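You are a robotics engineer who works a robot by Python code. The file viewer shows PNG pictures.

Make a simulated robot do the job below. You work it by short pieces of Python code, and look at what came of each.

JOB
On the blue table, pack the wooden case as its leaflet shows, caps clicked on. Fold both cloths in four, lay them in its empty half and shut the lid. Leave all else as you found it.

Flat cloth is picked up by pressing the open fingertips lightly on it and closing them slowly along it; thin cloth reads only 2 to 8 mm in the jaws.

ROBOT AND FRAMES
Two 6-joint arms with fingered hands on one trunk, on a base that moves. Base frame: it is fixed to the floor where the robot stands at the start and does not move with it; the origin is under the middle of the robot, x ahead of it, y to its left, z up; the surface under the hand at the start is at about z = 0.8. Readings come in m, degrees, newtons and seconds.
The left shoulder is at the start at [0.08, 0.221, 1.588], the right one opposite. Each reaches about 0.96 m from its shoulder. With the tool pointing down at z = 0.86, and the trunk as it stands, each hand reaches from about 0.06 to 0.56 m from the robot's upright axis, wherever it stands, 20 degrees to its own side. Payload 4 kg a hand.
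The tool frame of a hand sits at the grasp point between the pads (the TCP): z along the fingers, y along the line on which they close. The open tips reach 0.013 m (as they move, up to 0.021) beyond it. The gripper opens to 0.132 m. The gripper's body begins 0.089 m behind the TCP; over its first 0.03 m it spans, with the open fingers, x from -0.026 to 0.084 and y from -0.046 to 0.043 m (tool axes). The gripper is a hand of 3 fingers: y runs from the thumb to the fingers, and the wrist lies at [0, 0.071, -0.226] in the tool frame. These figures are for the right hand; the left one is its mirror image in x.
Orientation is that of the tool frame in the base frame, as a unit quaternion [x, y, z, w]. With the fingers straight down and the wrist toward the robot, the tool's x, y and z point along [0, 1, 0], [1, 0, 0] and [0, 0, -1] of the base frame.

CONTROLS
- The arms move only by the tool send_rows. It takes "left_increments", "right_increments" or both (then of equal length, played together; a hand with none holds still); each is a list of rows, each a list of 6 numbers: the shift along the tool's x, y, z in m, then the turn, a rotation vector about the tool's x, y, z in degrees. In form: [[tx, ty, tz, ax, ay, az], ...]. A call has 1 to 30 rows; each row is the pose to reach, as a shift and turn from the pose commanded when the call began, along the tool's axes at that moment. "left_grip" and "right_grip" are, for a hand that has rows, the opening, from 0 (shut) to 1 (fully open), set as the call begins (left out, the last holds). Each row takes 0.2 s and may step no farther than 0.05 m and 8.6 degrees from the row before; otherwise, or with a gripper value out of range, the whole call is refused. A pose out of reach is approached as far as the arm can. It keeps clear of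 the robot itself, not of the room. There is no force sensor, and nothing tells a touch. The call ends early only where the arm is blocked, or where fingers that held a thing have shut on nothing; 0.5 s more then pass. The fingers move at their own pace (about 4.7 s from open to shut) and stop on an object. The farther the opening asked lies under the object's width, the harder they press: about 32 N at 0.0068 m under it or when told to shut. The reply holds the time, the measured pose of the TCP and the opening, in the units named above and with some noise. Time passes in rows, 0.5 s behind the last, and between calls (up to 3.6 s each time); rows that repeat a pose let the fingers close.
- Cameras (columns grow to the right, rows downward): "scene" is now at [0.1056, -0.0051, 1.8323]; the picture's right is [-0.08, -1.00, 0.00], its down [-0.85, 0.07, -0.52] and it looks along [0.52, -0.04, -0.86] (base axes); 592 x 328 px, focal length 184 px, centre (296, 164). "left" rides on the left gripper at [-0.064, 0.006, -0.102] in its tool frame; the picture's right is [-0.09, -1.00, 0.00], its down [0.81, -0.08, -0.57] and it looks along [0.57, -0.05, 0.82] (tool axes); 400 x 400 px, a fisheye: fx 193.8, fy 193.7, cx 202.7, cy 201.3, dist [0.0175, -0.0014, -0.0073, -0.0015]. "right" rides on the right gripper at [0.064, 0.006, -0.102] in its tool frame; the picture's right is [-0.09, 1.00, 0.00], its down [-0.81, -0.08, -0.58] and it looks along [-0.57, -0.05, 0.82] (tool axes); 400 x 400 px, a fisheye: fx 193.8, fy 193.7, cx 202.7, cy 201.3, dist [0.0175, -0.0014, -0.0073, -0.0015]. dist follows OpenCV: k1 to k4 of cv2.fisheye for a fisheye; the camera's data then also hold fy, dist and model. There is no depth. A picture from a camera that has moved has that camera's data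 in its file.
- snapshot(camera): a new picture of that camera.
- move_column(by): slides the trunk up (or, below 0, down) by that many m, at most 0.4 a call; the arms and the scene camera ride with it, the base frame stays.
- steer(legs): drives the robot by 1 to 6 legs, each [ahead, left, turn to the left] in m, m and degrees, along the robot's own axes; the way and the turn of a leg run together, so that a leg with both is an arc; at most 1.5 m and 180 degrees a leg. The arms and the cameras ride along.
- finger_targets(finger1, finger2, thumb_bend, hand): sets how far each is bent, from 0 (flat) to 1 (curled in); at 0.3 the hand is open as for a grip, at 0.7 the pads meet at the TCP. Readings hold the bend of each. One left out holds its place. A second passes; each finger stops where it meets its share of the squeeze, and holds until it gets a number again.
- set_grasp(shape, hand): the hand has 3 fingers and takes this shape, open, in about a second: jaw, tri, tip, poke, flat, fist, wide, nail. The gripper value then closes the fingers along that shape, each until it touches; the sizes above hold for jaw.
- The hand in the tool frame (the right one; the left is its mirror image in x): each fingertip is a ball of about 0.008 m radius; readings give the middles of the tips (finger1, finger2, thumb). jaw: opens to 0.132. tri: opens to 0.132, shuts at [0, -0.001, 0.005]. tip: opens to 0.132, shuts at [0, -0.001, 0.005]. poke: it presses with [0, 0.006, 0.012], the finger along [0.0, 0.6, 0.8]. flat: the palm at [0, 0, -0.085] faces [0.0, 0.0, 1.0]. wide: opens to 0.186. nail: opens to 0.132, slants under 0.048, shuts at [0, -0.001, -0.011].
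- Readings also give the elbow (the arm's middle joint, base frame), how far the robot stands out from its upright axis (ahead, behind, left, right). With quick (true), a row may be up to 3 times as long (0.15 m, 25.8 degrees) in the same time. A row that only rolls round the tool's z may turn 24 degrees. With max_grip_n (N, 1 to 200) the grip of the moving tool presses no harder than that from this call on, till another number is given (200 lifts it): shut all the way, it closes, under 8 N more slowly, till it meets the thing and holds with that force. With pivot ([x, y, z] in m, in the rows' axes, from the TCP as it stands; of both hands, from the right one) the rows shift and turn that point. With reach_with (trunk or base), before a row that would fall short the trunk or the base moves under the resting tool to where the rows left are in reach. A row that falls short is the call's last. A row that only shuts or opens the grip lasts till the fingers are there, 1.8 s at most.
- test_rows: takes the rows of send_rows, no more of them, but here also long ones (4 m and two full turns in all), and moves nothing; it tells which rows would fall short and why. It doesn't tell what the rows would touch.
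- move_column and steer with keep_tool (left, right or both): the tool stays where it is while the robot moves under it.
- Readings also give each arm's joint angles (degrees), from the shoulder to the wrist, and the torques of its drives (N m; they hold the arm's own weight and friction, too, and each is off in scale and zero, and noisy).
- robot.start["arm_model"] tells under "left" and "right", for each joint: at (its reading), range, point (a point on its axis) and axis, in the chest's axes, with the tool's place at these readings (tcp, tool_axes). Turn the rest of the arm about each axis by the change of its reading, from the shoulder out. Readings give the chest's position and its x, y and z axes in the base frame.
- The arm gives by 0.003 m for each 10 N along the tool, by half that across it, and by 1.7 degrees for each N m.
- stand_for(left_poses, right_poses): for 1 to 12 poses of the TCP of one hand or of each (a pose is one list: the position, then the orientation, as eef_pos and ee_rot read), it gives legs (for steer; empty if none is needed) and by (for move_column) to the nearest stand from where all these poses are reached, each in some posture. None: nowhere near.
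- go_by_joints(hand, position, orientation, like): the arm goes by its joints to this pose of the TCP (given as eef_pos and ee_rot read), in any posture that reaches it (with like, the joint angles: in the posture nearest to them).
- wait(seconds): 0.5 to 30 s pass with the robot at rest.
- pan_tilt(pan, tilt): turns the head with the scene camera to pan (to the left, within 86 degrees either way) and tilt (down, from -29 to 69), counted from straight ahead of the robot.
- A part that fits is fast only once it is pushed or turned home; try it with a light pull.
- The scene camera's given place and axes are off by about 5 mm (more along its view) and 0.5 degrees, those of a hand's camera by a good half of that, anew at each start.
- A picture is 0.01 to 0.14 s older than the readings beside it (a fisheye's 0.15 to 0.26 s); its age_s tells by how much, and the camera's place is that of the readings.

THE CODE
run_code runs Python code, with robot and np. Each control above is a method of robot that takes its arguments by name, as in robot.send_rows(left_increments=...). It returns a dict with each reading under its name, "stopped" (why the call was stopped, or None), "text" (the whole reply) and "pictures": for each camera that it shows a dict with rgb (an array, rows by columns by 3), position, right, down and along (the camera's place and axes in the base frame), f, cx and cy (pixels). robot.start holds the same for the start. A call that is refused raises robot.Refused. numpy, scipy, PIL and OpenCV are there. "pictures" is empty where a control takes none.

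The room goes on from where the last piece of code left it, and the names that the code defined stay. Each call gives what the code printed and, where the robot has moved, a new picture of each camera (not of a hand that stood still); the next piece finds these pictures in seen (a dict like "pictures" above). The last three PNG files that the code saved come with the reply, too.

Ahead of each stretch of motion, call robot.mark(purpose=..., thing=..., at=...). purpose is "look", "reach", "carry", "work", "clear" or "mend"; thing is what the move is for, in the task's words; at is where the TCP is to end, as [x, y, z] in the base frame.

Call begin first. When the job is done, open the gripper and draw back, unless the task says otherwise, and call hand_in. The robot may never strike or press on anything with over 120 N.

Request:
begin()

```text
The code runs in /workdir/runs/start0.
t: 0.0
left_eef_pos: [0.7285, 0.2209, 1.0566]
left_ee_rot: [0.686, 0.685, 0.174, 0.175]
left_width: 0.132
left_shape: jaw
left_bend: [0.3, 0.3, 0.3]
left_fingertips: [[-0.0129, 0.0736, 0.0051], [0.0121, 0.0746, 0.0051], [-0.0005, -0.0752, 0.004]]
left_joint angles: [0.0, 36.8, 0.0, 56.4, 0.0, -104.4, -0.1]
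left_joint torques: [0.0, 19.42, -0.06, 9.3, -0.38, -0.07, 0.1]
left_elbow: [0.335, 0.221, 1.31]
right_eef_pos: [0.5895, -0.0902, 1.0524]
right_ee_rot: [0.685, 0.686, 0.212, 0.126]
right_width: 0.132
right_shape: jaw
right_bend: [0.3, 0.3, 0.3]
right_fingertips: [[0.0119, 0.0743, 0.0049], [-0.012, 0.0741, 0.0051], [0.0002, -0.075, 0.0038]]
right_joint angles: [-12.3, 15.1, 0.0, 89.6, 9.7, -115.1, 13.2]
right_joint torques: [0.35, 14.49, 0.39, 8.67, 0.04, 0.01, 0.06]
right_elbow: [0.211, -0.192, 1.235]
trunk travel left (down, up): [-0.84, 0.0]
robot x, y, heading: [0.0011, -0.0024, 0.1]
stands out: [0.81, 0.29, 0.29, 0.31]
chest position: [0.0051, 0.0004, 1.5873]
chest axes: [[1.0, 0.0, -0.0032], [0.0, 1.0, -0.0002], [0.0032, 0.0002, 1.0]]
head pan, tilt: [-4.5, 58.6]
at 0 s; pictures: scene, right, left
```

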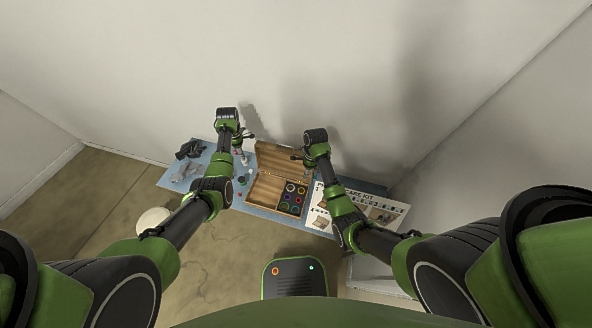

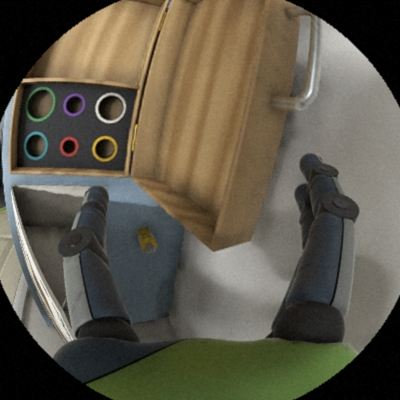

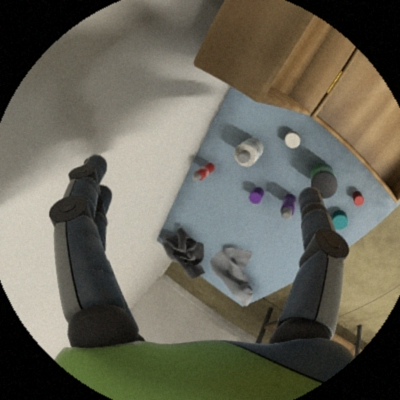

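```python
from PIL import Image
import cv2, json
print(robot.start.keys())
print(robot.start['arm_model'])
for k,v in robot.start['pictures'].items():
    print(k,{a:b for a,b in v.items() if a!='rgb'})
def up(img,name,box=None,s=3):
    im=Image.fromarray(np.asarray(img).astype(np.uint8))
    if box: im=im.crop(box)
    im=im.resize((int(im.width*s),int(im.height*s)),Image.LANCZOS)
    im.save(name)
P=robot.start['pictures']
up(P['scene']['rgb'],'a.png',(140,90,430,270),5)
up(P['left']['rgb'],'b.png',None,3)
up(P['right']['rgb'],'c.png',None,3)
```

```text
dict_keys(['stopped', 'text', 't', 'left_eef_pos', 'left_ee_rot', 'left_width', 'left_shape', 'left_bend', 'left_fingertips', 'left_joint angles', 'left_joint torques', 'left_elbow', 'right_eef_pos', 'right_ee_rot', 'right_width', 'right_shape', 'right_bend', 'right_fingertips', 'right_joint angles', 'right_joint torques', 'right_elbow', 'trunk travel left (down, up)', 'robot x, y, heading', 'stands out', 'chest position', 'chest axes', 'head pan, tilt', 'pictures', 'arm_model'])
{'left': {'at': [-0.01, 36.79, 0.0, 56.38, 0.0, -104.41, -0.11], 'range': [[-107.0, 107.0], [-66.0, 124.0], [0.0, 0.0], [2.0, 147.0], [-164.0, 164.0], [-115.0, 115.0], [-172.0, 172.0]], 'point': [[0.0746, 0.2204, 0.104], [0.0749, 0.2204, 0.0004], [0.1426, 0.2205, -0.0894], [0.3308, 0.2205, -0.2763], [0.4422, 0.2205, -0.3078], [0.6744, 0.2205, -0.2942], [0.661, 0.2205, -0.3629]], 'axis': [[-0.0032, -0.0002, 1.0], [-0.0001, -1.0, -0.0002], [0.0, 0.0, 0.0], [-0.0001, -1.0, -0.0002], [-0.9983, 0.0001, -0.0585], [-0.0001, -1.0, -0.0002], [0.1918, -0.0002, 0.9814]], 'slides': [False, False, False, False, False, False, False], 'tcp': [0.7217, 0.2203, -0.5258], 'tool_axes': [[0.0019, 1.0, -0.0001], [0.8751, -0.0016, 0.484], [0.484, -0.001, -0.8751]]},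 'right': {'at': [-12.35, 15.07, 0.0, 89.6, 9.67, -115.06, 13.15], 'range': [[-107.0, 107.0], [-66.0, 124.0], [0.0, 0.0], [2.0, 147.0], [-164.0, 164.0], [-115.0, 115.0], [-172.0, 172.0]], 'point': [[0.0746, -0.2212, 0.1039], [0.0749, -0.2212, 0.0003], [0.1038, -0.2149, -0.1082], [0.2071, -0.1924, -0.3515], [0.3199, -0.1678, -0.3601], [0.5395, -0.1197, -0.3005], [0.5249, -0.112, -0.3685]], 'axis': [[0.0032, 0.0002, -1.0], [0.2138, -0.9769, 0.0005], [0.0, 0.0, 0.0], [0.2138, -0.9769, 0.0005], [0.9442, 0.2068, 0.2563], [0.2529, -0.9538, -0.162], [-0.2088, 0.1097, -0.9718]], 'slides': [False, False, False, False, False, False, False], 'tcp': [0.5827, -0.0907, -0.5311], 'tool_axes': [[-0.0313, 0.9924, 0.1187], [0.883, -0.0282, 0.4685], [0.4683, 0.1195, -0.8754]]}}
scene {'position': array([ 0.1056, -0.0051,  1.8323]), 'right': array([-7.830e-02, -9.969e-01,  5.000e-04]), 'down': array([-0.853 ,  0.0668, -0.5177]), 'along': array([ 0.516 , -0.041 , -0.8556]), 'f': 183.9, 'cx': 296.0, 'cy': 164.0, 'age_s': 0.042}
right {'position': array([ 0.5455, -0.0387,  1.1509]), 'right': array([ 0.8848, -0.1213,  0.45  ]), 'down': array([-0.309 , -0.8755,  0.3717]), 'along': array([ 0.3488, -0.4678, -0.8121]), 'f': 193.8, 'cx': 202.7, 'cy': 201.3, 'fy': 193.7, 'dist': array([ 0.0175, -0.0014, -0.0073, -0.0015]), 'model': 'fisheye', 'age_s': 0.194}
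left {'position': array([0.6851, 0.1565, 1.1497]), 'right': array([-0.8743, -0.0902, -0.4769]), 'down': array([-0.3403,  0.8146,  0.4698]), 'along': array([ 0.3461,  0.573 , -0.7429]), 'f': 193.8, 'cx': 202.7, 'cy': 201.3, 'fy': 193.7, 'dist': array([ 0.0175, -0.0014, -0.0073, -0.0015]), 'model': 'fisheye', 'age_s': 0.166}
at 0 s; pictures: a.png, b.png, c.png
```

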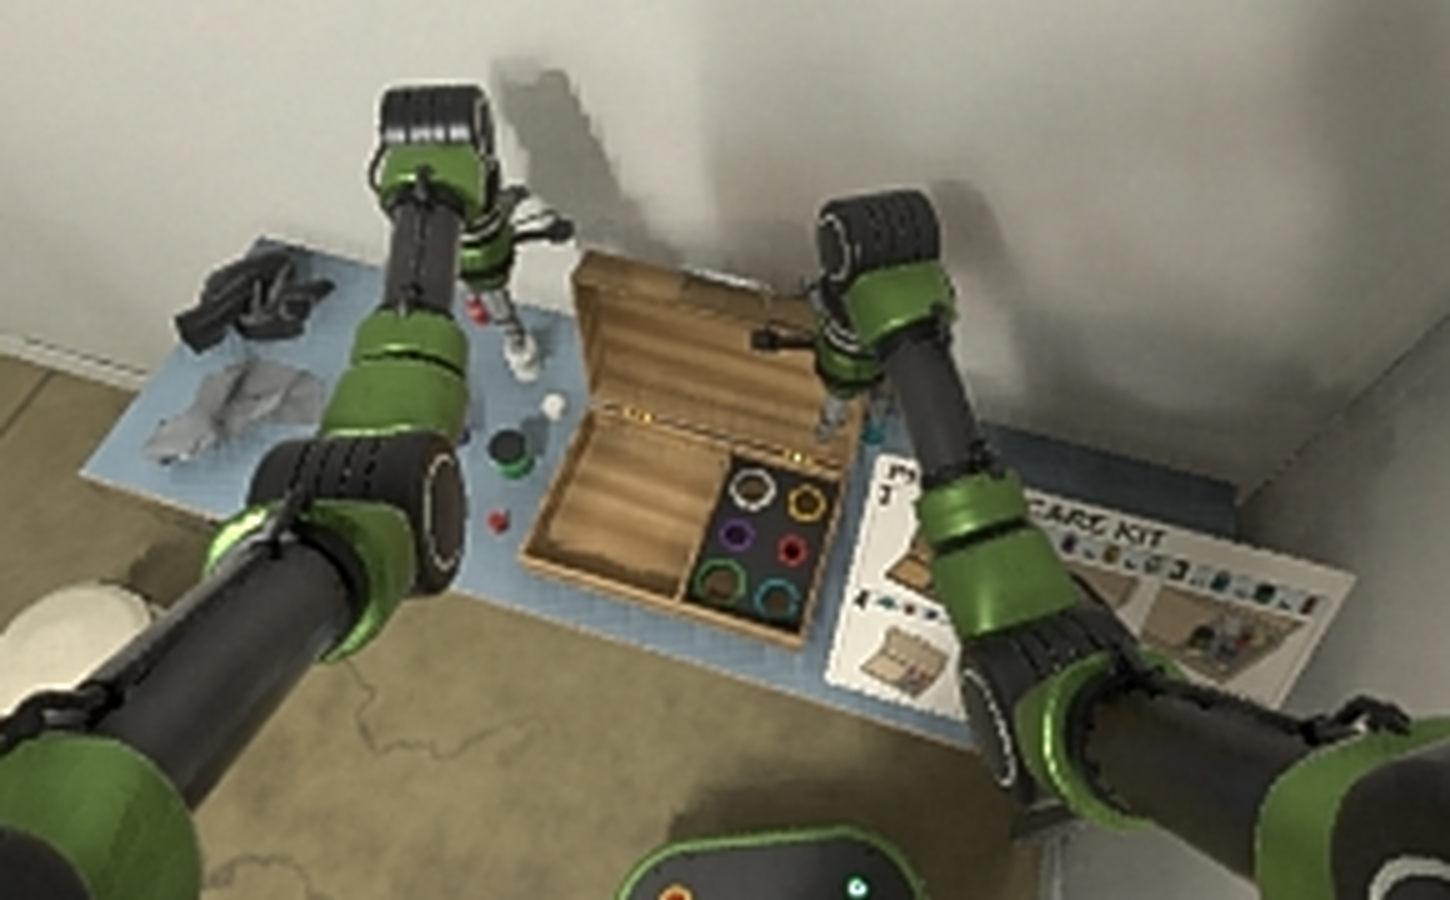

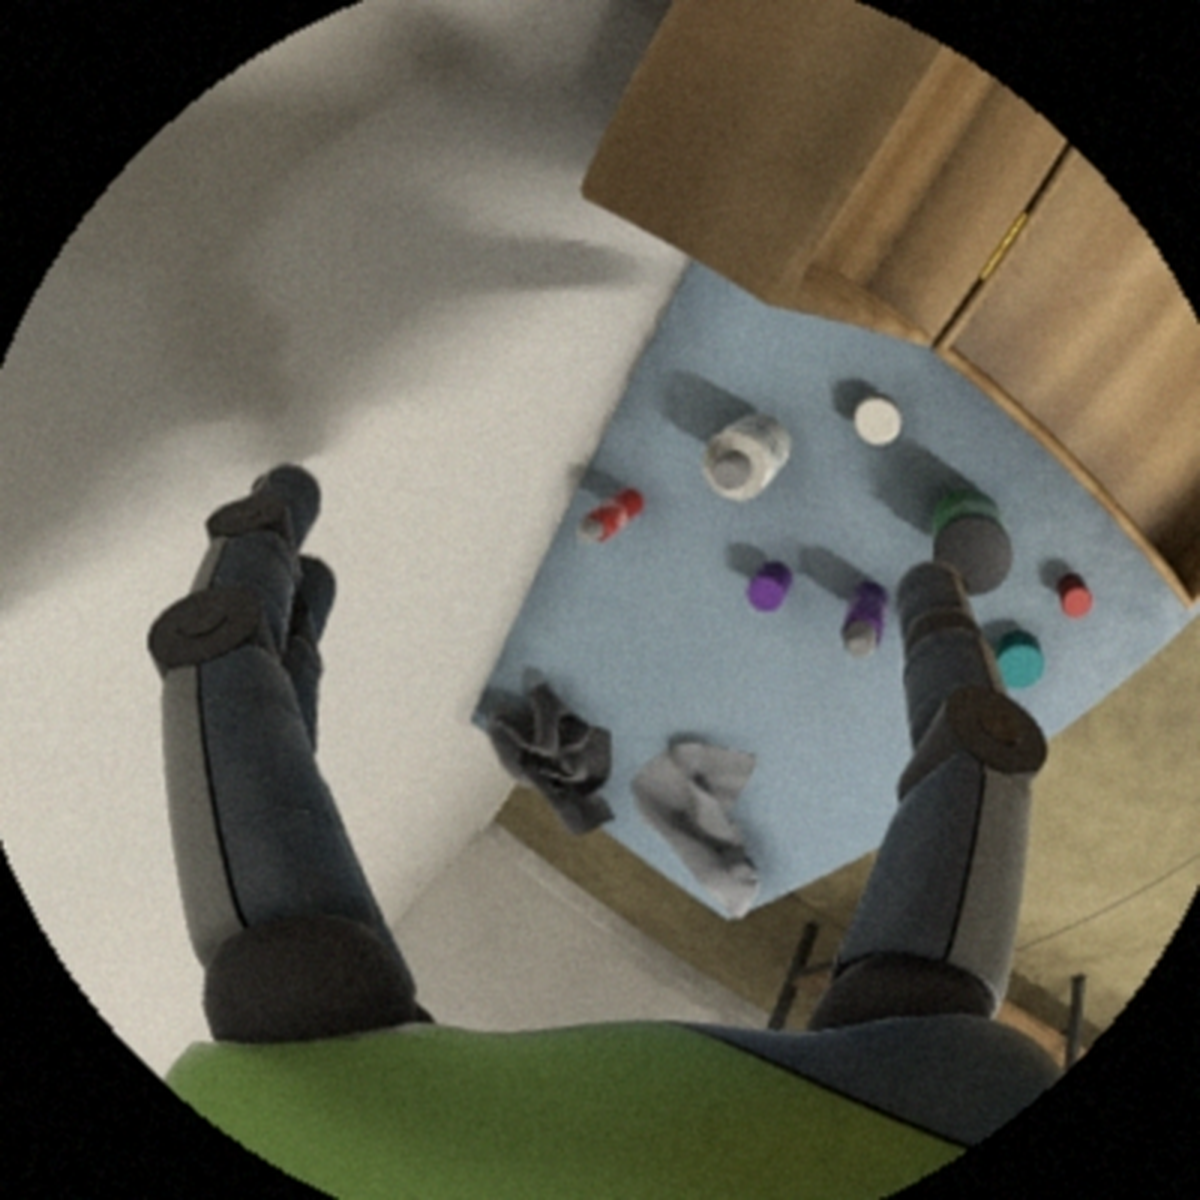

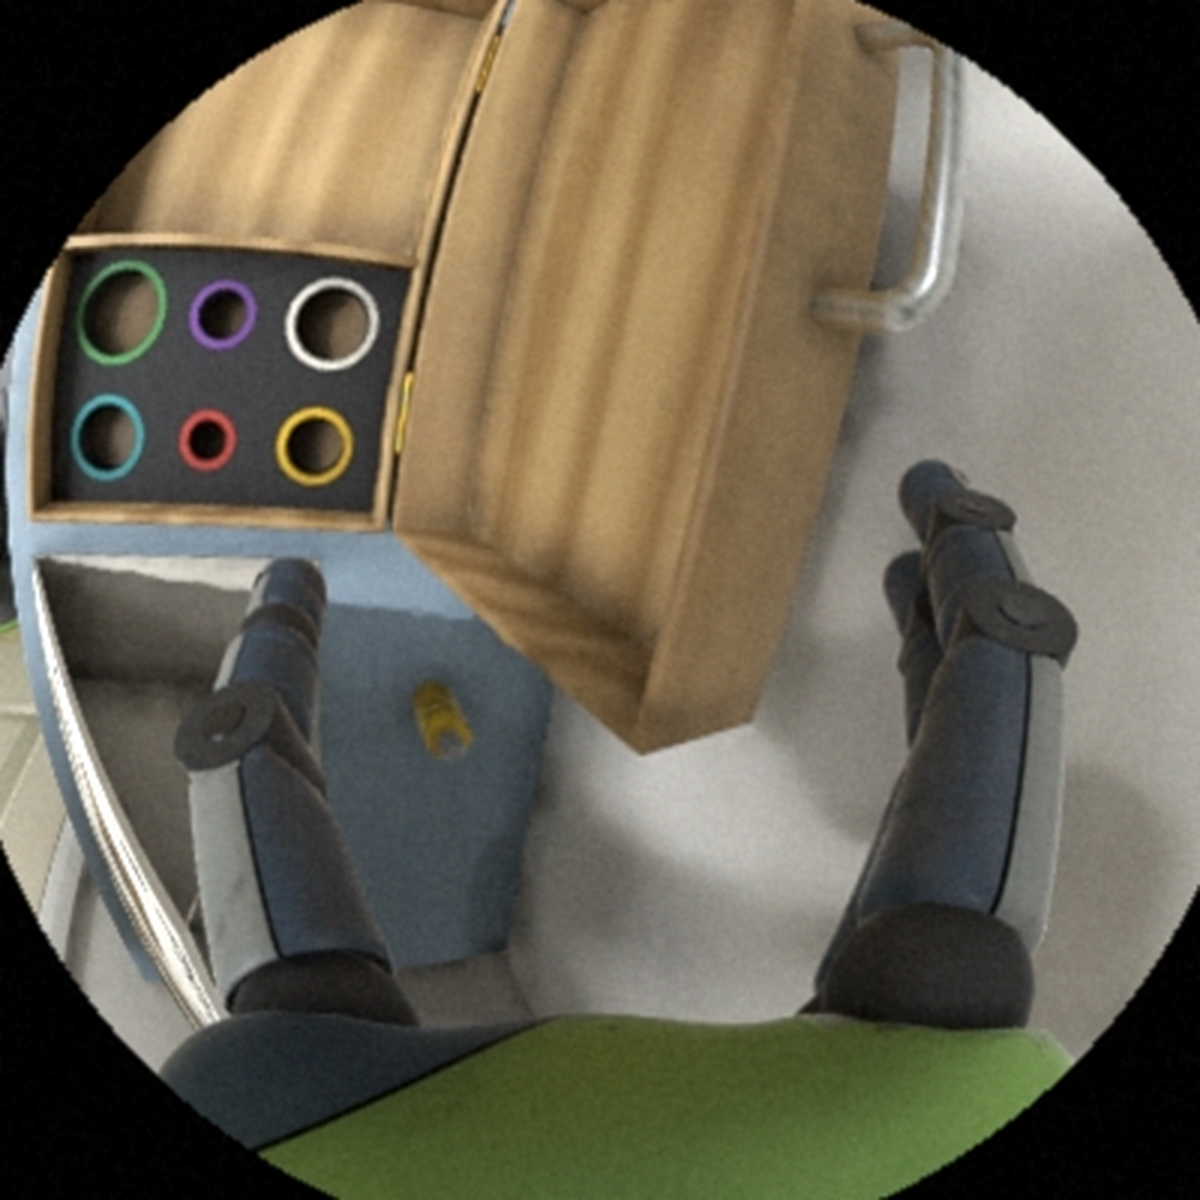

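```python
from scipy.spatial.transform import Rotation as Rot, Slerp
np.set_printoptions(precision=4,suppress=True,linewidth=160)
def ray(c,u,v):
    x=(u-c['cx'])/c['f']; y=(v-c['cy'])/c.get('fy',c['f'])
    if c.get('model')=='fisheye':
        td=np.hypot(x,y); k=c['dist']; t=td
        for _ in range(20):
            f=t*(1+k[0]*t**2+k[1]*t**4+k[2]*t**6+k[3]*t**8)-td
            d=1+3*k[0]*t**2+5*k[1]*t**4+7*k[2]*t**6+9*k[3]*t**8
            t-=f/d
        s=np.sin(t)/td if td>1e-9 else 1
        d=np.array([x*s,y*s,np.cos(t)])
    else:
        d=np.array([x,y,1.]); d/=np.linalg.norm(d)
    w=d[0]*np.array(c['right'])+d[1]*np.array(c['down'])+d[2]*np.array(c['along'])
    return np.array(c['position'],float),w/np.linalg.norm(w)
def proj(c,p):
    p=np.asarray(p,float); q=p-np.array(c['position'])
    X=q@np.array(c['right']);Y=q@np.array(c['down']);Z=q@np.array(c['along'])
    if c.get('model')=='fisheye':
        r=np.hypot(X,Y); t=np.arctan2(r,Z); k=c['dist']
        td=t*(1+k[0]*t**2+k[1]*t**4+k[2]*t**6+k[3]*t**8)
        s=td/np.maximum(r,1e-12)
        return np.stack([c['cx']+c['f']*X*s,c['cy']+c['fy']*Y*s],-1)
    return np.stack([c['cx']+c['f']*X/Z,c['cy']+c['f']*Y/Z],-1)
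def onz(c,u,v,z):
    o,d=ray(c,u,v); return o+d*(z-o[2])/d[2]
def tri(*obs):
    A=np.zeros((3,3));b=np.zeros(3);R=[]
    for c,u,v in obs:
        o,d=ray(c,u,v);M=np.eye(3)-np.outer(d,d);A+=M;b+=M@o;R.append((o,M))
    p=np.linalg.solve(A,b)
    return p,[round(float(np.linalg.norm(M@(p-o))),4) for o,M in R]
def ortho(c,z,xr,yr,res=0.001):
    xs=np.arange(xr[1],xr[0],-res); ys=np.arange(yr[1],yr[0],-res)
    X,Y=np.meshgrid(xs,ys,indexing='ij')
    uv=proj(c,np.stack([X,Y,np.full_like(X,z)],-1)).astype(np.float32)
    return cv2.remap(np.asarray(c['rgb']).astype(np.uint8),uv[...,0],uv[...,1],cv2.INTER_CUBIC)
S0=P['scene'];L0=P['left'];R0=P['right']
def sc(u,v): return (140+u/5-0.5,90+v/5-0.5)
def h3(u,v): return (u/3-0.5,v/3-0.5)
print('table far-left corner',tri((S0,*sc(262,237)),(L0,*h3(472,718))))
print('table near-left corner',tri((S0,*sc(80,472)),(L0,*h3(735,918))))
print('white cap',tri((S0,*sc(553,405)),(L0,*h3(877,421))))
print('red cap',tri((S0,*sc(497,520)),(L0,*h3(1077,601))))
print('green top',tri((S0,*sc(508,446)),(L0,*h3(973,553))))
print('case NL top',tri((S0,*sc(522,556)),(L0,*h3(1193,600))))
print('case hinge L',tri((S0,*sc(590,408)),(L0,*h3(937,348))))
for n,a,b in [('white',(752,488),(332,323)),('yellow',(806,502),(315,446)),('purple',(736,535),(223,314)),('red',(792,550),(208,440)),('green',(720,581),(122,312)),('teal',(776,598),(108,437))]:
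    print(n,tri((S0,*sc(*a)),(R0,*h3(*b))))
print('case NR',tri((S0,*sc(803,642)),(R0,*h3(32,518))))
print('case hinge R',tri((S0,*sc(847,473)),(R0,*h3(392,530))))
for n,a in [('NR table',(975,750)),('FR table',(1237,488)),('leaf BL',(826,682)),('leaf TL',(878,455)),('leaf TR',(1356,577))]:
    print(n,onz(S0,*sc(*a),0.8))
print('leaf TL',tri((S0,*sc(878,455)),(R0,*h3(36,560))))
```

```text
table far-left corner (array([1.0327, 0.69  , 0.7758]), [0.002, 0.002])
table near-left corner (array([0.6465, 0.814 , 0.7953]), [0.0091, 0.0091])
white cap (array([0.6902, 0.2315, 0.8206]), [0.0065, 0.0065])
red cap (array([0.5392, 0.2894, 0.8201]), [0.0064, 0.0064])
green top (array([0.6201, 0.2754, 0.8495]), [0.0063, 0.0063])
case NL top (array([0.482 , 0.249 , 0.8492]), [0.0068, 0.0068])
case hinge L (array([0.6689, 0.1805, 0.8466]), [0.0062, 0.0062])
white (array([ 0.5533, -0.0088,  0.8284]), [0.0043, 0.0043])
yellow (array([ 0.5295, -0.07  ,  0.8342]), [0.0035, 0.0035])
purple (array([0.4976, 0.0131, 0.8236]), [0.0046, 0.0046])
red (array([ 0.4741, -0.0494,  0.828 ]), [0.0039, 0.0039])
green (array([0.4432, 0.0336, 0.8264]), [0.0048, 0.0048])
teal (array([ 0.4194, -0.0276,  0.8284]), [0.0045, 0.0045])
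case NR (array([ 0.3649, -0.051 ,  0.844 ]), [0.003, 0.003])
case hinge R (array([ 0.5559, -0.1205,  0.8527]), [0.0045, 0.0045])
NR table [ 0.25   -0.2199  0.8   ]
FR table [ 0.5208 -0.5944  0.8   ]
leaf BL [ 0.3313 -0.0709  0.8   ]
leaf TL [ 0.5992 -0.1637  0.8   ]
leaf TR [ 0.4007 -0.6943  0.8   ]
leaf TL (array([ 0.4789, -0.0881,  1.049 ]), [0.0369, 0.0369])
at 0 s; pictures: none, as the robot has not moved
```

```python
from scipy.optimize import least_squares
AM=robot.start['arm_model']
ST=dict(robot.start)
def chest(st=None):
    st=st or ST
    return np.array(st['chest position']),np.array(st['chest axes']).T
def fk_c(h,q,pts=False):
    m=AM[h]; R=np.eye(3); t=np.zeros(3); out=[]
    for i in range(7):
        p=np.array(m['point'][i]); out.append(R@p+t)
        if i==2: continue
        a=np.array(m['axis'][i]); a/=np.linalg.norm(a)
        Ri=Rot.from_rotvec(a*np.radians(q[i]-m['at'][i])).as_matrix()
        t=R@(p-Ri@p)+t; R=R@Ri
    T=Rot.from_matrix(np.array(m['tool_axes']).T).as_matrix()
    if pts: return R@np.array(m['tcp'])+t,R@T,np.array(out)
    return R@np.array(m['tcp'])+t,R@T
def fk(h,q,ch=None):
    c,C=ch or chest(); p,R,o=fk_c(h,q,True); return c+C@p,C@R,c+o@C.T
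IDX=[0,1,3,4,5,6]
def ik(h,p,R,q0=None,ch=None):
    c,C=ch or chest(); pc=C.T@(np.array(p)-c); Rc=C.T@R
    rg=np.array(AM[h]['range'])[IDX]
    q0=np.array(ST[h+'_joint angles'] if q0 is None else q0,float)
    def f(x):
        q=np.zeros(7);q[IDX]=x; pp,RR=fk_c(h,q)
        return np.r_[(pp-pc)*100,Rot.from_matrix(RR@Rc.T).as_rotvec()*30]
    r=least_squares(f,np.clip(q0[IDX],rg[:,0]+.1,rg[:,1]-.1),bounds=(rg[:,0],rg[:,1]),max_nfev=60,x_scale=10)
    q=np.zeros(7);q[IDX]=r.x
    return q,float(np.linalg.norm(r.fun))
for h in ('left','right'):
    p,R,o=fk(h,ST[h+'_joint angles']); print(p,ST[h+'_eef_pos'],Rot.from_matrix(R).as_quat()); print((o-p)@R)
TH=np.radians(-21.0)
N=np.array([np.cos(TH),np.sin(TH),0]);U=np.array([-np.sin(TH),np.cos(TH),0]);Z=np.array([0,0,1.])
TB=np.stack([N,U,Z],1)
def T(p): return np.asarray(p)@TB   # base->table axes
def B(*p): return TB@np.array(p if len(p)==3 else p[0],float)
def onplane(c,u,v,p0,n):
    o,d=ray(c,u,v); return o+d*((p0-o)@n)/(d@n)
bl=onz(S0,*sc(826,682),0.8); nn=np.cross(U,R0['position']-bl); nn/=np.linalg.norm(nn); print(T(nn))
for a in [(826,682),(878,455),(1356,577),(1262,712)]: print('leaf',T(onplane(S0,*sc(*a),bl,nn)))
for n,a,z in [('FLtable',(262,237),.8),('NLtable',(80,472),.8),('NR table',(975,750),.8),('FR table',(1237,488),.8),('base',(760,830),.3),('teal',(875,432),.82)]: print(n,T(onz(S0,*sc(*a),z)))
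for z in (.45,.6,.7): print('stool',[T(onz(S0,u,v,z)) for u,v in [(137,226),(170,214),(155,207)]])
for n,a in [('lid top R inner',(643,752)),('lid top R outer',(752,722)),('hinge',(395,530)),('yellow base',(435,700))]:
    print(n,T(onplane(R0,*h3(*a),B(0.5,0.087,0),U)))
print('yellow',T(onz(R0,*h3(433,700),0.8)))
print(T(tri((S0,*sc(573,275)),(L0,*h3(770,303)))[0]),T(tri((S0,*sc(582,252)),(L0,*h3(582,190)))[0]))
for p in [(0.482 , 0.249 , 0.8492),(0.6689, 0.1805, 0.8466),(0.3649, -0.051 ,  0.844),(0.5559, -0.1205,  0.8527)]: print(T(p))
up(S0['rgb'],'a.png',None,2.5)
```

```text
[0.7253 0.2207 1.0594] [0.7285, 0.2209, 1.0566] [0.6854 0.6844 0.1756 0.1761]
[[-0.0011 -0.2612 -0.8644]
 [-0.0011 -0.3111 -0.7736]
 [-0.0008 -0.2954 -0.6623]
 [-0.0005 -0.2213 -0.4076]
 [-0.0003 -0.1391 -0.3261]
 [ 0.0001  0.0707 -0.2256]
 [ 0.0001  0.0257 -0.1719]]
[ 0.5863 -0.0908  1.0546] [0.5895, -0.0902, 1.0524] [0.6851 0.685  0.2132 0.1265]
[[-0.0385 -0.1479 -0.8093]
 [-0.0508 -0.1961 -0.7184]
 [-0.0583 -0.2215 -0.6091]
 [-0.0681 -0.2447 -0.345 ]
 [-0.0482 -0.1498 -0.2818]
 [-0.0001  0.0707 -0.2256]
 [-0.      0.0257 -0.172 ]]
[ 0.881 -0.    -0.473]
leaf [0.3347 0.0525 0.8   ]
leaf [0.4812 0.0543 1.0729]
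leaf [ 0.4831 -0.3607  1.0763]
leaf [ 0.3986 -0.3537  0.919 ]
FLtable [0.7048 0.9934 0.8   ]
NLtable [0.3161 0.9984 0.8   ]
NR table [ 0.3122 -0.1157  0.8   ]
FR table [ 0.6992 -0.3683  0.8   ]
base [0.2124 0.1006 0.3   ]
teal [0.6378 0.0723 0.82  ]
stool [array([0.0658, 1.2316, 0.45  ]), array([0.2096, 1.0557, 0.45  ]), array([0.2231, 1.2001, 0.45  ])]
stool [array([0.0695, 1.1015, 0.6   ]), array([0.1977, 0.9448, 0.6   ]), array([0.2098, 1.0734, 0.6   ])]
stool [array([0.0721, 1.0148, 0.7   ]), array([0.1898, 0.8708, 0.7   ]), array([0.2009, 0.989 , 0.7   ])]
lid top R inner [0.5971 0.087  1.0583]
lid top R outer [0.638  0.087  1.0516]
hinge [0.5649 0.087  0.8668]
yellow base [0.5539 0.087  1.0299]
yellow [ 0.611  -0.0505  0.8   ]
[0.5986 0.4053 1.0656] [0.6167 0.3993 1.0884]
[0.3608 0.4052 0.8492]
[0.5598 0.4082 0.8466]
[0.3589 0.0832 0.844 ]
[0.5622 0.0867 0.8527]
at 0 s; pictures: a.png
```

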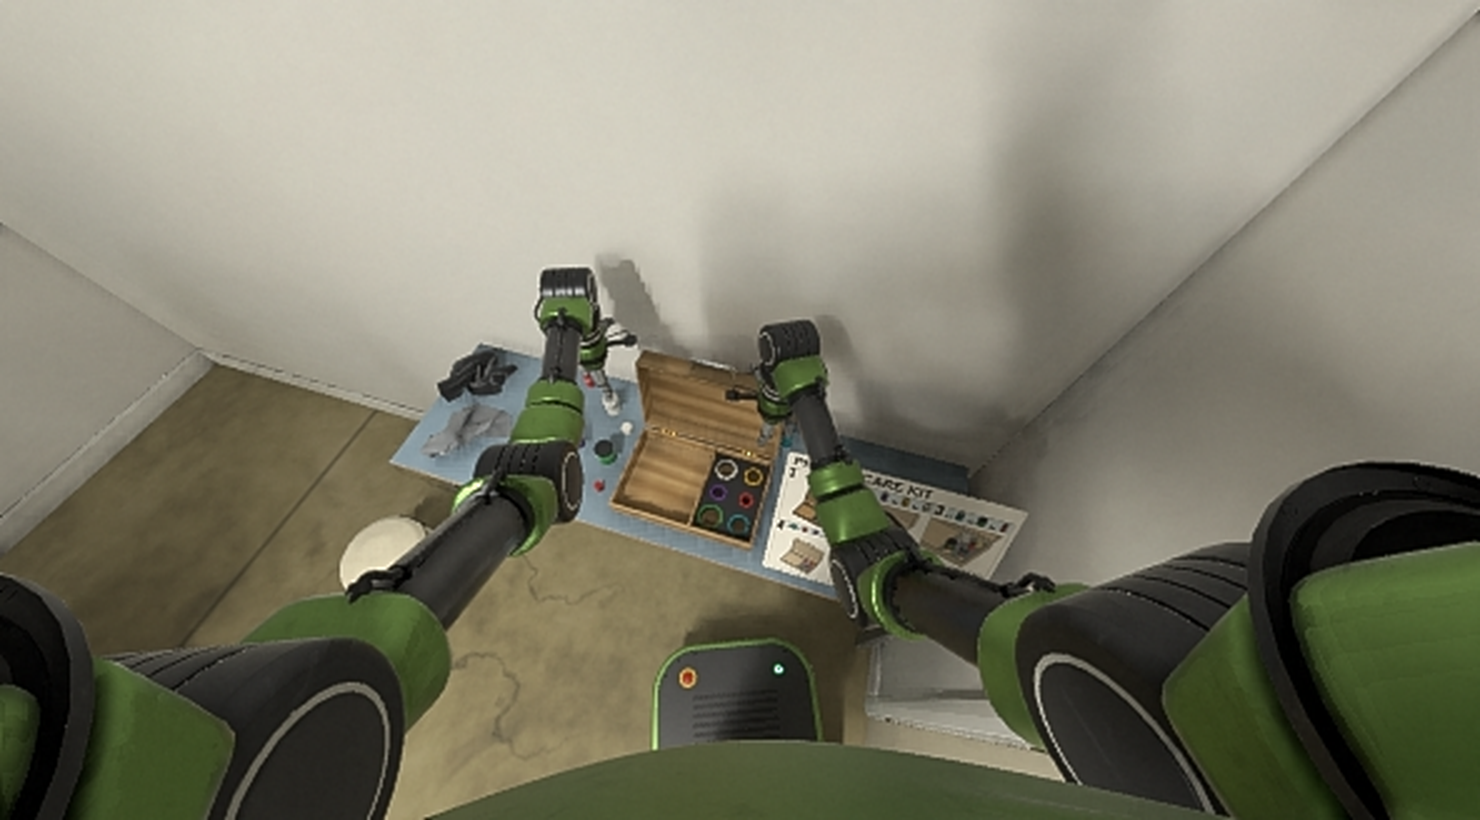

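```python
RD=np.array([[0,1,0],[1,0,0],[0,0,-1.]]).T
def ori(yaw=0,tilt=0,roll=0):
    # yaw about vertical from the table normal; tilt: fingers lean toward tool +y ; roll: fingers lean toward tool +x
    return Rot.from_rotvec([0,0,TH+np.radians(yaw)]).as_matrix()@RD@Rot.from_rotvec([-np.radians(tilt),0,0]).as_matrix()@Rot.from_rotvec([0,np.radians(roll),0]).as_matrix()
def chest_at(n,u,z,yaw=0):
    return B(n,u,z),Rot.from_rotvec([0,0,TH+np.radians(yaw)]).as_matrix()
for yaw in (45,60,75,90):
  for tilt,roll in ((0,0),(20,0),(30,0),(20,-15)):
    q,e=ik('right',B(0.27,-0.10,1.05),ori(yaw,tilt,roll))
    print(yaw,tilt,roll,q.round(0),round(e,2),T(fk('right',q)[2][[3,5]]).round(2).tolist())
print()
for zc in (1.587,1.45,1.35,1.25):
  for yaw in (0,45,-45,90,-90):
    s=''
    for (n,u) in ((0.40,0.124),(0.52,0.124),(0.4,0.48),(0.55,0.5),(0.65,0.6)):
        q,e=ik('left',B(n,u,0.86),ori(yaw),ch=chest_at(0.03,0.27,zc)); s+=' %5.1f(%4d,%4d)'%(e,q[4],q[5])
    print(zc,yaw,s)
```

```text
45 0 0 [  -8.  -41.    0.  132.  -10. -115.  -19.] 9.06 [[-0.04, -0.28, 1.28], [0.26, -0.12, 1.25]]
45 20 0 [ -11.  -42.    0.  138.   -5. -115.  -14.] 0.62 [[-0.03, -0.3, 1.28], [0.26, -0.11, 1.28]]
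45 30 0 [  -6.  -48.    0.  140.   -3. -101.  -18.] 0.0 [[-0.07, -0.29, 1.31], [0.23, -0.14, 1.28]]
45 20 -15 [ -36.  -42.    0.  137.   -8. -115.   18.] 1.33 [[0.03, -0.37, 1.28], [0.22, -0.08, 1.27]]
60 0 0 [  -9.  -40.    0.  132.  -18. -115.  -36.] 8.01 [[-0.03, -0.28, 1.27], [0.27, -0.11, 1.25]]
60 20 0 [ -11.  -40.    0.  138.  -10. -115.  -31.] 0.07 [[-0.03, -0.29, 1.28], [0.26, -0.11, 1.29]]
60 30 0 [   1.  -47.    0.  139.   -7. -100.  -41.] 0.0 [[-0.08, -0.26, 1.3], [0.24, -0.14, 1.28]]
60 20 -15 [ -37.  -43.    0.  138.  -13. -115.    2.] 0.03 [[0.03, -0.37, 1.29], [0.22, -0.08, 1.28]]
75 0 0 [ -14.  -38.    0.  132.  -25. -115.  -49.] 6.49 [[-0.01, -0.29, 1.27], [0.27, -0.1, 1.26]]
75 20 0 [ -10.  -40.    0.  138.  -15. -112.  -48.] 0.0 [[-0.03, -0.29, 1.28], [0.27, -0.11, 1.29]]
75 30 0 [  6. -45.   0. 139.  -9. -99. -61.] 0.0 [[-0.08, -0.24, 1.29], [0.26, -0.15, 1.28]]
75 20 -15 [ -35.  -46.    0.  139.  -19. -108.  -15.] 0.0 [[0.02, -0.38, 1.3], [0.21, -0.09, 1.28]]
90 0 0 [ -21.  -37.    0.  133.  -30. -115.  -58.] 4.63 [[0.01, -0.31, 1.26], [0.27, -0.08, 1.26]]
90 20 0 [  -9.  -40.    0.  138.  -18. -108.  -64.] 0.0 [[-0.03, -0.28, 1.27], [0.27, -0.11, 1.29]]
90 30 0 [  8. -42.   0. 138. -10. -98. -79.] 0.0 [[-0.07, -0.23, 1.28], [0.27, -0.15, 1.28]]
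90 20 -15 [ -29.  -48.    0.  139.  -22. -100.  -34.] 0.0 [[-0.01, -0.37, 1.31], [0.21, -0.11, 1.28]]

1.587 0    0.0(  27, -83)   5.6(  22, -83)   0.0(   1,-114)   0.0(   0, -95)   6.6(  -6, -89)
1.587 45    0.0(  41, -74)   2.8(  42, -66)   0.0(  24,-106)   0.0(  23, -95)   6.0(  18, -85)
1.587 -45    1.4(   3, -91)   6.5(  -1, -89)   0.0( -22,-107)   0.0( -24, -95)   5.0( -30, -79)
1.587 90    0.0(  37, -48)   0.0(  48, -44)   0.0(  39, -85)   0.0(  39, -80)   3.5(  39, -70)
1.587 -90    0.6( -20, -87)   5.2( -26, -81)   0.0( -38, -88)   0.0( -40, -79)   1.8( -47, -58)
1.45 0    1.4(  30,-114)   0.0(  24,-108)   9.8(   1,-114)   6.7(   0,-114)   0.3(  -6,-105)
1.45 45    0.0(  40, -95)   0.0(  39, -93)   5.2(  28,-114)   3.7(  27,-114)   0.0(  19,-107)
1.45 -45    4.9(   4,-114)   0.2(  -1,-105)   5.9( -26,-114)   3.3( -28,-114)   0.0( -30,-104)
1.45 90    0.0(  29, -69)   0.0(  34, -69)   0.0(  40,-103)   0.0(  40,-100)   0.0(  37, -97)
1.45 -90    3.4( -24,-114)   0.0( -27,-107)   0.0( -40,-106)   0.0( -40, -99)   0.0( -40, -85)
1.35 0    8.1(  34,-114)   4.2(  25,-114)  15.7(   1,-114)  10.9(   0,-114)   3.1(  -6,-111)
1.35 45    0.0(  42,-107)   0.0(  41,-106)  10.6(  31,-114)  10.5(  31,-114)   3.9(  20,-114)
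1.35 -45    9.1(   3,-114)   3.1(  -2,-111)  11.4( -29,-114)   9.9( -32,-114)   2.8( -34,-114)
1.35 90    0.0(  27, -83)   0.0(  31, -83)   0.5(  44,-114)   0.0(  43,-113)   0.0(  40,-110)
1.35 -90   10.7( -27,-114)   4.0( -29,-114)   1.5( -43,-114)   0.0( -43,-111)   0.0( -40, -98)
1.25 0   13.9(  40,-114)   6.9(  24,-114)  21.1(   1,-114)  16.2(   0,-114)   7.0(  -7,-114)
1.25 45    1.6(  46,-114)   1.2(  45,-114)  15.7(  34,-114)  16.3(  36,-114)   6.6(  20,-114)
1.25 -45   14.1(   4,-114)   7.3(  -2,-114)  16.5( -32,-114)  15.7( -37,-114)   7.7( -31,-110)
1.25 90    0.0(  27, -97)   0.0(  31, -95)   5.6(  46,-114)   4.3(  47,-114)   3.3(  44,-114)
1.25 -90   17.0( -33,-114)   7.3( -28,-113)   6.6( -45,-114)   3.7( -46,-114)   0.0( -42,-109)
at 0 s; pictures: none, as the robot has not moved
```

```python
CAM={'left':(np.array([-0.064,0.006,-0.102]),np.array([[-0.09,-1,0],[0.81,-0.08,-0.57],[0.57,-0.05,0.82]])),
     'right':(np.array([0.064,0.006,-0.102]),np.array([[-0.09,1,0],[-0.81,-0.08,-0.58],[-0.57,-0.05,0.82]]))}
for h,c in (('left',L0),('right',R0)):
    R=Rot.from_quat(ST[h+'_ee_rot']).as_matrix(); p=np.array(ST[h+'_eef_pos'])
    CAM[h]=(R.T@(c['position']-p),np.array([R.T@c[k] for k in('right','down','along')]))
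print(CAM)
def vcam(h,p,R):
    c=dict(L0); o,A=CAM[h]; c['position']=p+R@o; c['right'],c['down'],c['along']=(R@A.T).T; return c
LEAF=np.array([B(0.482,0.053,1.075),B(0.482,-0.36,1.075),B(0.335,-0.36,0.8),B(0.335,0.053,0.8)])
res=[]
for yaw in (45,60,75,90):
 for tilt in (10,20,30):
  for roll in (0,-10,-20,-30):
   for n in (0.2,0.25,0.3):
    for u in (-0.15,-0.1,-0.05,0):
     for z in (0.9,0.95,1.0,1.05):
        p=B(n,u,z);R=ori(yaw,tilt,roll); uv=proj(vcam('right',p,R),LEAF)
        if np.max(np.linalg.norm(uv-200,axis=1))>205 or uv[:,1].max()>215 or uv.min()<5: continue
        a=cv2.contourArea(uv.astype(np.float32)); res.append((a,yaw,tilt,roll,n,u,z,uv.round(0).tolist()))
res.sort(reverse=True)
k=0
for r in res:
    q,e=ik('right',B(*r[4:7]),ori(*r[1:4]))
    if e<0.1: print(r,q.round(0)); k+=1
    if k>8: break
```

```text
{'left': (array([-0.0646,  0.0065, -0.1024]), array([[-0.0912, -0.9958,  0.001 ],
       [ 0.8135, -0.0751, -0.5767],
       [ 0.5744, -0.0518,  0.817 ]])), 'right': (array([ 0.064 ,  0.0052, -0.1008]), array([[-0.0944,  0.9956,  0.    ],
       [-0.816 , -0.0773, -0.573 ],
       [-0.5704, -0.0542,  0.8196]]))}
at 0 s; pictures: none, as the robot has not moved
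```

```python
mask=np.zeros((400,400),np.uint8); cv2.circle(mask,(202,201),212,1,-1)
for poly in ([(83,186),(108,186),(108,262),(140,340),(70,340),(57,245)],[(298,152),(325,152),(360,205),(346,340),(268,340),(294,190)],[(0,338),(400,338),(400,400),(0,400)]):
    cv2.fillPoly(mask,[np.array(poly,np.int32)],0)
g=np.array([LEAF[0]+(LEAF[1]-LEAF[0])*a+(LEAF[3]-LEAF[0])*b for a in np.linspace(.02,.98,14) for b in np.linspace(.02,.98,10)])
res=[]
for yaw in (45,60,75,90):
 for tilt in (10,20,30):
  for roll in (0,-10,-20,-30):
   for n in (0.2,0.25,0.3):
    for u in (-0.2,-0.15,-0.1,-0.05,0):
     for z in (0.9,0.95,1.0,1.05,1.1):
        p=B(n,u,z);R=ori(yaw,tilt,roll); c=vcam('right',p,R); uv=proj(c,g).astype(int)
        ok=(uv>=0).all(1)&(uv<400).all(1); vis=mask[uv[ok,1],uv[ok,0]].sum()/len(g)
        a=cv2.contourArea(proj(c,LEAF).astype(np.float32))
        if vis>0.9: res.append((round(a*vis**6),round(vis,2),yaw,tilt,roll,n,u,z,proj(c,LEAF).round(0).tolist()))
res.sort(reverse=True); print(len(res))
k=0
for r in res:
    q,e=ik('right',B(*r[5:8]),ori(*r[2:5]))
    if e<0.1: print(r,q.round(0)); k+=1
    if k>8: break
```

```text
498
(35015, np.float64(0.96), 60, 20, -30, 0.3, -0.15, 1.05, [[386.0, 157.0], [175.0, 287.0], [84.0, 155.0], [252.0, -1.0]]) [ -39.  -46.    0.  135.  -24. -111.   11.]
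(34192, np.float64(0.99), 60, 30, -30, 0.3, -0.15, 1.1, [[343.0, 111.0], [168.0, 271.0], [65.0, 160.0], [200.0, -3.0]]) [ -39.  -54.    0.  145.  -23. -104.   14.]
(33936, np.float64(0.96), 60, 30, -30, 0.3, -0.2, 1.05, [[382.0, 114.0], [199.0, 281.0], [78.0, 156.0], [237.0, -15.0]]) [ 17. -58.   0. 137. -25. -69. -31.]
(33269, np.float64(0.98), 60, 30, -30, 0.3, -0.2, 1.1, [[359.0, 94.0], [184.0, 258.0], [75.0, 141.0], [219.0, -15.0]]) [ 17. -60.   0. 146. -25. -75. -34.]
(33261, np.float64(0.99), 45, 30, -20, 0.3, -0.15, 1.1, [[355.0, 89.0], [200.0, 277.0], [93.0, 180.0], [189.0, 4.0]]) [ -19.  -51.    0.  147.  -17. -106.    3.]
(32191, np.float64(0.98), 75, 20, -30, 0.3, -0.2, 1.1, [[357.0, 149.0], [151.0, 263.0], [77.0, 116.0], [263.0, 14.0]]) [ 11. -59.   0. 146. -31. -77. -45.]
(32144, np.float64(0.98), 75, 30, -30, 0.3, -0.2, 1.1, [[337.0, 130.0], [153.0, 274.0], [56.0, 137.0], [228.0, 11.0]]) [  67.  -58.    0.  146.    0.  -61. -103.]
(31924, np.float64(0.95), 60, 30, -30, 0.3, -0.15, 1.05, [[367.0, 133.0], [181.0, 293.0], [68.0, 176.0], [217.0, -2.0]]) [-39. -53.   0. 136. -23. -97.  17.]
(31654, np.float64(0.95), 45, 30, -20, 0.3, -0.15, 1.05, [[383.0, 108.0], [215.0, 299.0], [97.0, 194.0], [203.0, 1.0]]) [-19. -50.   0. 138. -16. -98.   6.]
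at 0 s; pictures: none, as the robot has not moved
```

```python
CMD={}
def meas(h,st=None):
    st=st or ST; return np.array(st[h+'_eef_pos'],float),Rot.from_quat(st[h+'_ee_rot']).as_matrix()
def resync(hs=('left','right')):
    for h in hs: CMD[h]=meas(h)
resync()
def upd(r):
    for k,v in r.items():
        if k not in('pictures','text'): ST[k]=v
    return r
def ang(Ra,Rb): return np.degrees(np.linalg.norm(Rot.from_matrix(Ra.T@Rb).as_rotvec()))
def plan(h,wps,v=0.04,w=7.5,blend=0.03,start=None,ease=True,n=None):
    """poses along waypoints with rounded corners and soft start/stop"""
    p0,R0_=start or CMD[h]; Ps=[p0];Rs=[R0_]
    for p,R in wps: Ps.append(np.array(p,float)); Rs.append(Rs[-1] if R is None else R)
    L=[max(np.linalg.norm(Ps[i+1]-Ps[i])/v,ang(Rs[i],Rs[i+1])/w,1e-3) for i in range(len(Ps)-1)]
    s=np.r_[0,np.cumsum(L)]; Ps=np.array(Ps); sl=Slerp(s,Rot.from_matrix(np.array(Rs)))
    def pos(t):
        for i in range(1,len(Ps)-1):
            la=np.linalg.norm(Ps[i]-Ps[i-1]);lb=np.linalg.norm(Ps[i+1]-Ps[i])
            b=min(blend,la/2,lb/2)
            if b<1e-4: continue
            ta=s[i]-b/la*L[i-1]; tb=s[i]+b/lb*L[i]
            if ta<t<tb:
                x=(t-ta)/(tb-ta); A=Ps[i]+(Ps[i-1]-Ps[i])*b/la; C=Ps[i]+(Ps[i+1]-Ps[i])*b/lb
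                return (1-x)**2*A+2*x*(1-x)*Ps[i]+x*x*C
        return np.array([np.interp(t,s,Ps[:,k]) for k in range(3)])
    nn=n or int(np.ceil(s[-1]+(1.5 if ease and s[-1]>1.5 else 0)))
    while True:
        wt=np.ones(nn)
        if ease and nn>=4: wt[0]=.55; wt[-1]=.35; wt[-2]=.75
        ts=np.clip(np.cumsum(wt)/wt.sum()*s[-1],0,s[-1])
        out=[(pos(t),sl(t).as_matrix()) for t in ts]; pr=[(p0,R0_)]+out
        if all(np.linalg.norm(pr[i+1][0]-pr[i][0])<0.0485 and ang(pr[i][1],pr[i+1][1])<8.4 for i in range(nn)): return out
        nn+=1
def rows(h,poses):
    p0,R0_=CMD[h]
    return [[*map(float,R0_.T@(p-p0)),*map(float,np.degrees(Rot.from_matrix(R0_.T@R).as_rotvec()))] for p,R in poses]
def show(h):
    p,R=meas(h); print(h,'T',T(p).round(4),'err',T(p-CMD[h][0]).round(4),'ang %.1f'%ang(R,CMD[h][1]),'w',ST[h+'_width'],'q',ST[h+'_joint angles'])
def play(left=None,right=None,lg=None,rg=None,quiet=False,**kw):
    d={h:list(x) for h,x in(('left',left),('right',right)) if x}; n=max(len(x) for x in d.values())
    for h in d: d[h]+= [d[h][-1]]*(n-len(d[h]))
    nch=int(np.ceil(n/30)); cuts=np.linspace(0,n,nch+1).round().astype(int)
    for a,b in zip(cuts[:-1],cuts[1:]):
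        k=dict(kw)
        for h in d: k[h+'_increments']=rows(h,d[h][a:b])
        if a==0:
            if lg is not None: k['left_grip']=float(lg)
            if rg is not None: k['right_grip']=float(rg)
        r=upd(robot.send_rows(**k))
        for h in d: CMD[h]=d[h][b-1]
        if r['stopped']:
            print('STOPPED:',r['stopped']); [show(h) for h in d]; resync(d.keys()); return r
    if not quiet: [show(h) for h in d]
    return r
def chk(h,poses,ch=None,q=None):
    q=q if q is not None else ST[h+'_joint angles']; es=[];qs=[]
    for p,R in poses:
        q,e=ik(h,p,R,q,ch); es.append(round(e,1)); qs.append(q)
    return es,np.array(qs)
def snap(c):
    r=upd(robot.snapshot(camera=c)); return r['pictures'][c]
def snapavg(c,n=6):
    ps=[snap(c) for _ in range(n)]; o=dict(ps[-1]); o['rgb']=np.mean([p['rgb'].astype(float) for p in ps],0).round().astype(np.uint8)
    for k in('position','right','down','along'): o[k]=np.mean([p[k] for p in ps],0)
    return o
p0,Rr=CMD['right']
tgt=B(0.29,-0.14,1.08)
pl=plan('right',[(p0+B(-0.005,0,0.06),None),(B(0.42,0.07,1.15),ori(35,28,-10)),(tgt,ori(55,25,-25))])
es,qs=chk('right',pl); print(es); print(qs.round(0))
print(robot.test_rows(right_increments=rows('right',pl))['text'])
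```

```text
[1.3, 3.6, 5.2, 6.3, 7.2, 7.9, 7.7, 6.7, 5.4, 3.9, 2.3, 0.7, 0.0, 0.0]
[[ -13.   15.    0.   91.   10. -115.   14.]
 [ -13.   13.    0.   97.   10. -115.   15.]
 [ -16.    7.    0.  105.    6. -115.   15.]
 [ -19.    1.    0.  112.    3. -115.   15.]
 [ -23.   -5.    0.  119.   -1. -115.   16.]
 [ -27.  -11.    0.  126.   -5. -115.   17.]
 [ -29.  -17.    0.  130.   -7. -115.   16.]
 [ -29.  -23.    0.  134.  -10. -115.   13.]
 [ -29.  -28.    0.  137.  -12. -115.   10.]
 [ -29.  -33.    0.  139.  -15. -115.    8.]
 [ -30.  -37.    0.  141.  -17. -115.    7.]
 [ -33.  -42.    0.  142.  -18. -115.    8.]
 [ -36.  -46.    0.  142.  -19. -113.   12.]
 [ -37.  -49.    0.  142.  -19. -111.   13.]]
right hand would fall short: row 1, 2, 3, 4, 5, 6, 7, 8, 9, 10, 11, 12, 13, 14 (row 1: joint 5 at its end (1 is at the shoulder); short by 0.018 m and 0.0 degrees; another posture of the arm reaches the last pose; with reach_with the robot looks for a place from which the rows are in reach)
right fingertips at the last pose, as now bent (base frame): [[0.273, -0.188, 1.103], [0.282, -0.208, 1.112], [0.165, -0.274, 1.045]]
at 0 s; pictures: scene
```

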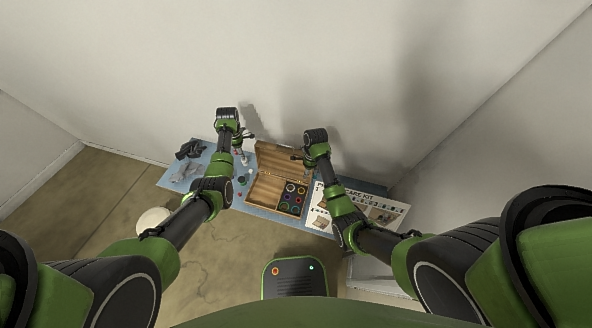

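```python
tgt=B(0.29,-0.14,1.07)
pl=plan('right',[(p0+B(-0.005,0,0.05),Rr@Rot.from_rotvec([-np.radians(11),0,0]).as_matrix()),(B(0.43,0.07,1.13),ori(35,47,-10)),(tgt,ori(55,27,-25))])
es,qs=chk('right',pl); print(es); print(qs.round(0))
t=robot.test_rows(right_increments=rows('right',pl))['text']; print(t)
if max(es)<0.05 and 'fall short' not in t:
    robot.mark(purpose='look',thing='leaflet',at=tgt.tolist())
    play(right=pl)
    RL=snapavg('right',8); up(RL['rgb'],'a.png',None,3.5)
```

```text
[0.0, 0.0, 0.0, 0.0, 0.0, 0.0, 0.0, 0.0, 0.0, 0.0, 0.0, 0.0, 0.0, 0.0]
[[ -13.   13.    0.   94.    9. -114.   14.]
 [ -14.    9.    0.  103.    7. -112.   15.]
 [ -17.    4.    0.  111.    4. -113.   15.]
 [ -21.   -2.    0.  118.   -0. -113.   16.]
 [ -25.   -7.    0.  124.   -5. -113.   17.]
 [ -30.  -13.    0.  129.   -9. -112.   20.]
 [ -32.  -18.    0.  133.  -11. -113.   19.]
 [ -32.  -23.    0.  136.  -13. -113.   17.]
 [ -33.  -28.    0.  138.  -14. -113.   15.]
 [ -33.  -34.    0.  139.  -15. -112.   14.]
 [ -34.  -39.    0.  140.  -17. -110.   13.]
 [ -35.  -44.    0.  141.  -18. -109.   13.]
 [ -37.  -48.    0.  141.  -18. -107.   14.]
 [ -38.  -50.    0.  141.  -19. -107.   15.]]
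every row is in reach
right fingertips at the last pose, as now bent (base frame): [[0.273, -0.188, 1.095], [0.281, -0.209, 1.104], [0.166, -0.273, 1.033]]
STOPPED: stopped in row 13 (right hand): the arm was blocked; the commanded pose is now the measured one
right T [ 0.3383 -0.0576  1.0915] err [0.0483 0.0824 0.0215] ang 8.9 w 0.132 q [-35.9, -36.8, 0.0, 139.9, -16.3, -111.6, 15.5]
at 4 s; pictures: scene, right, a.png
```

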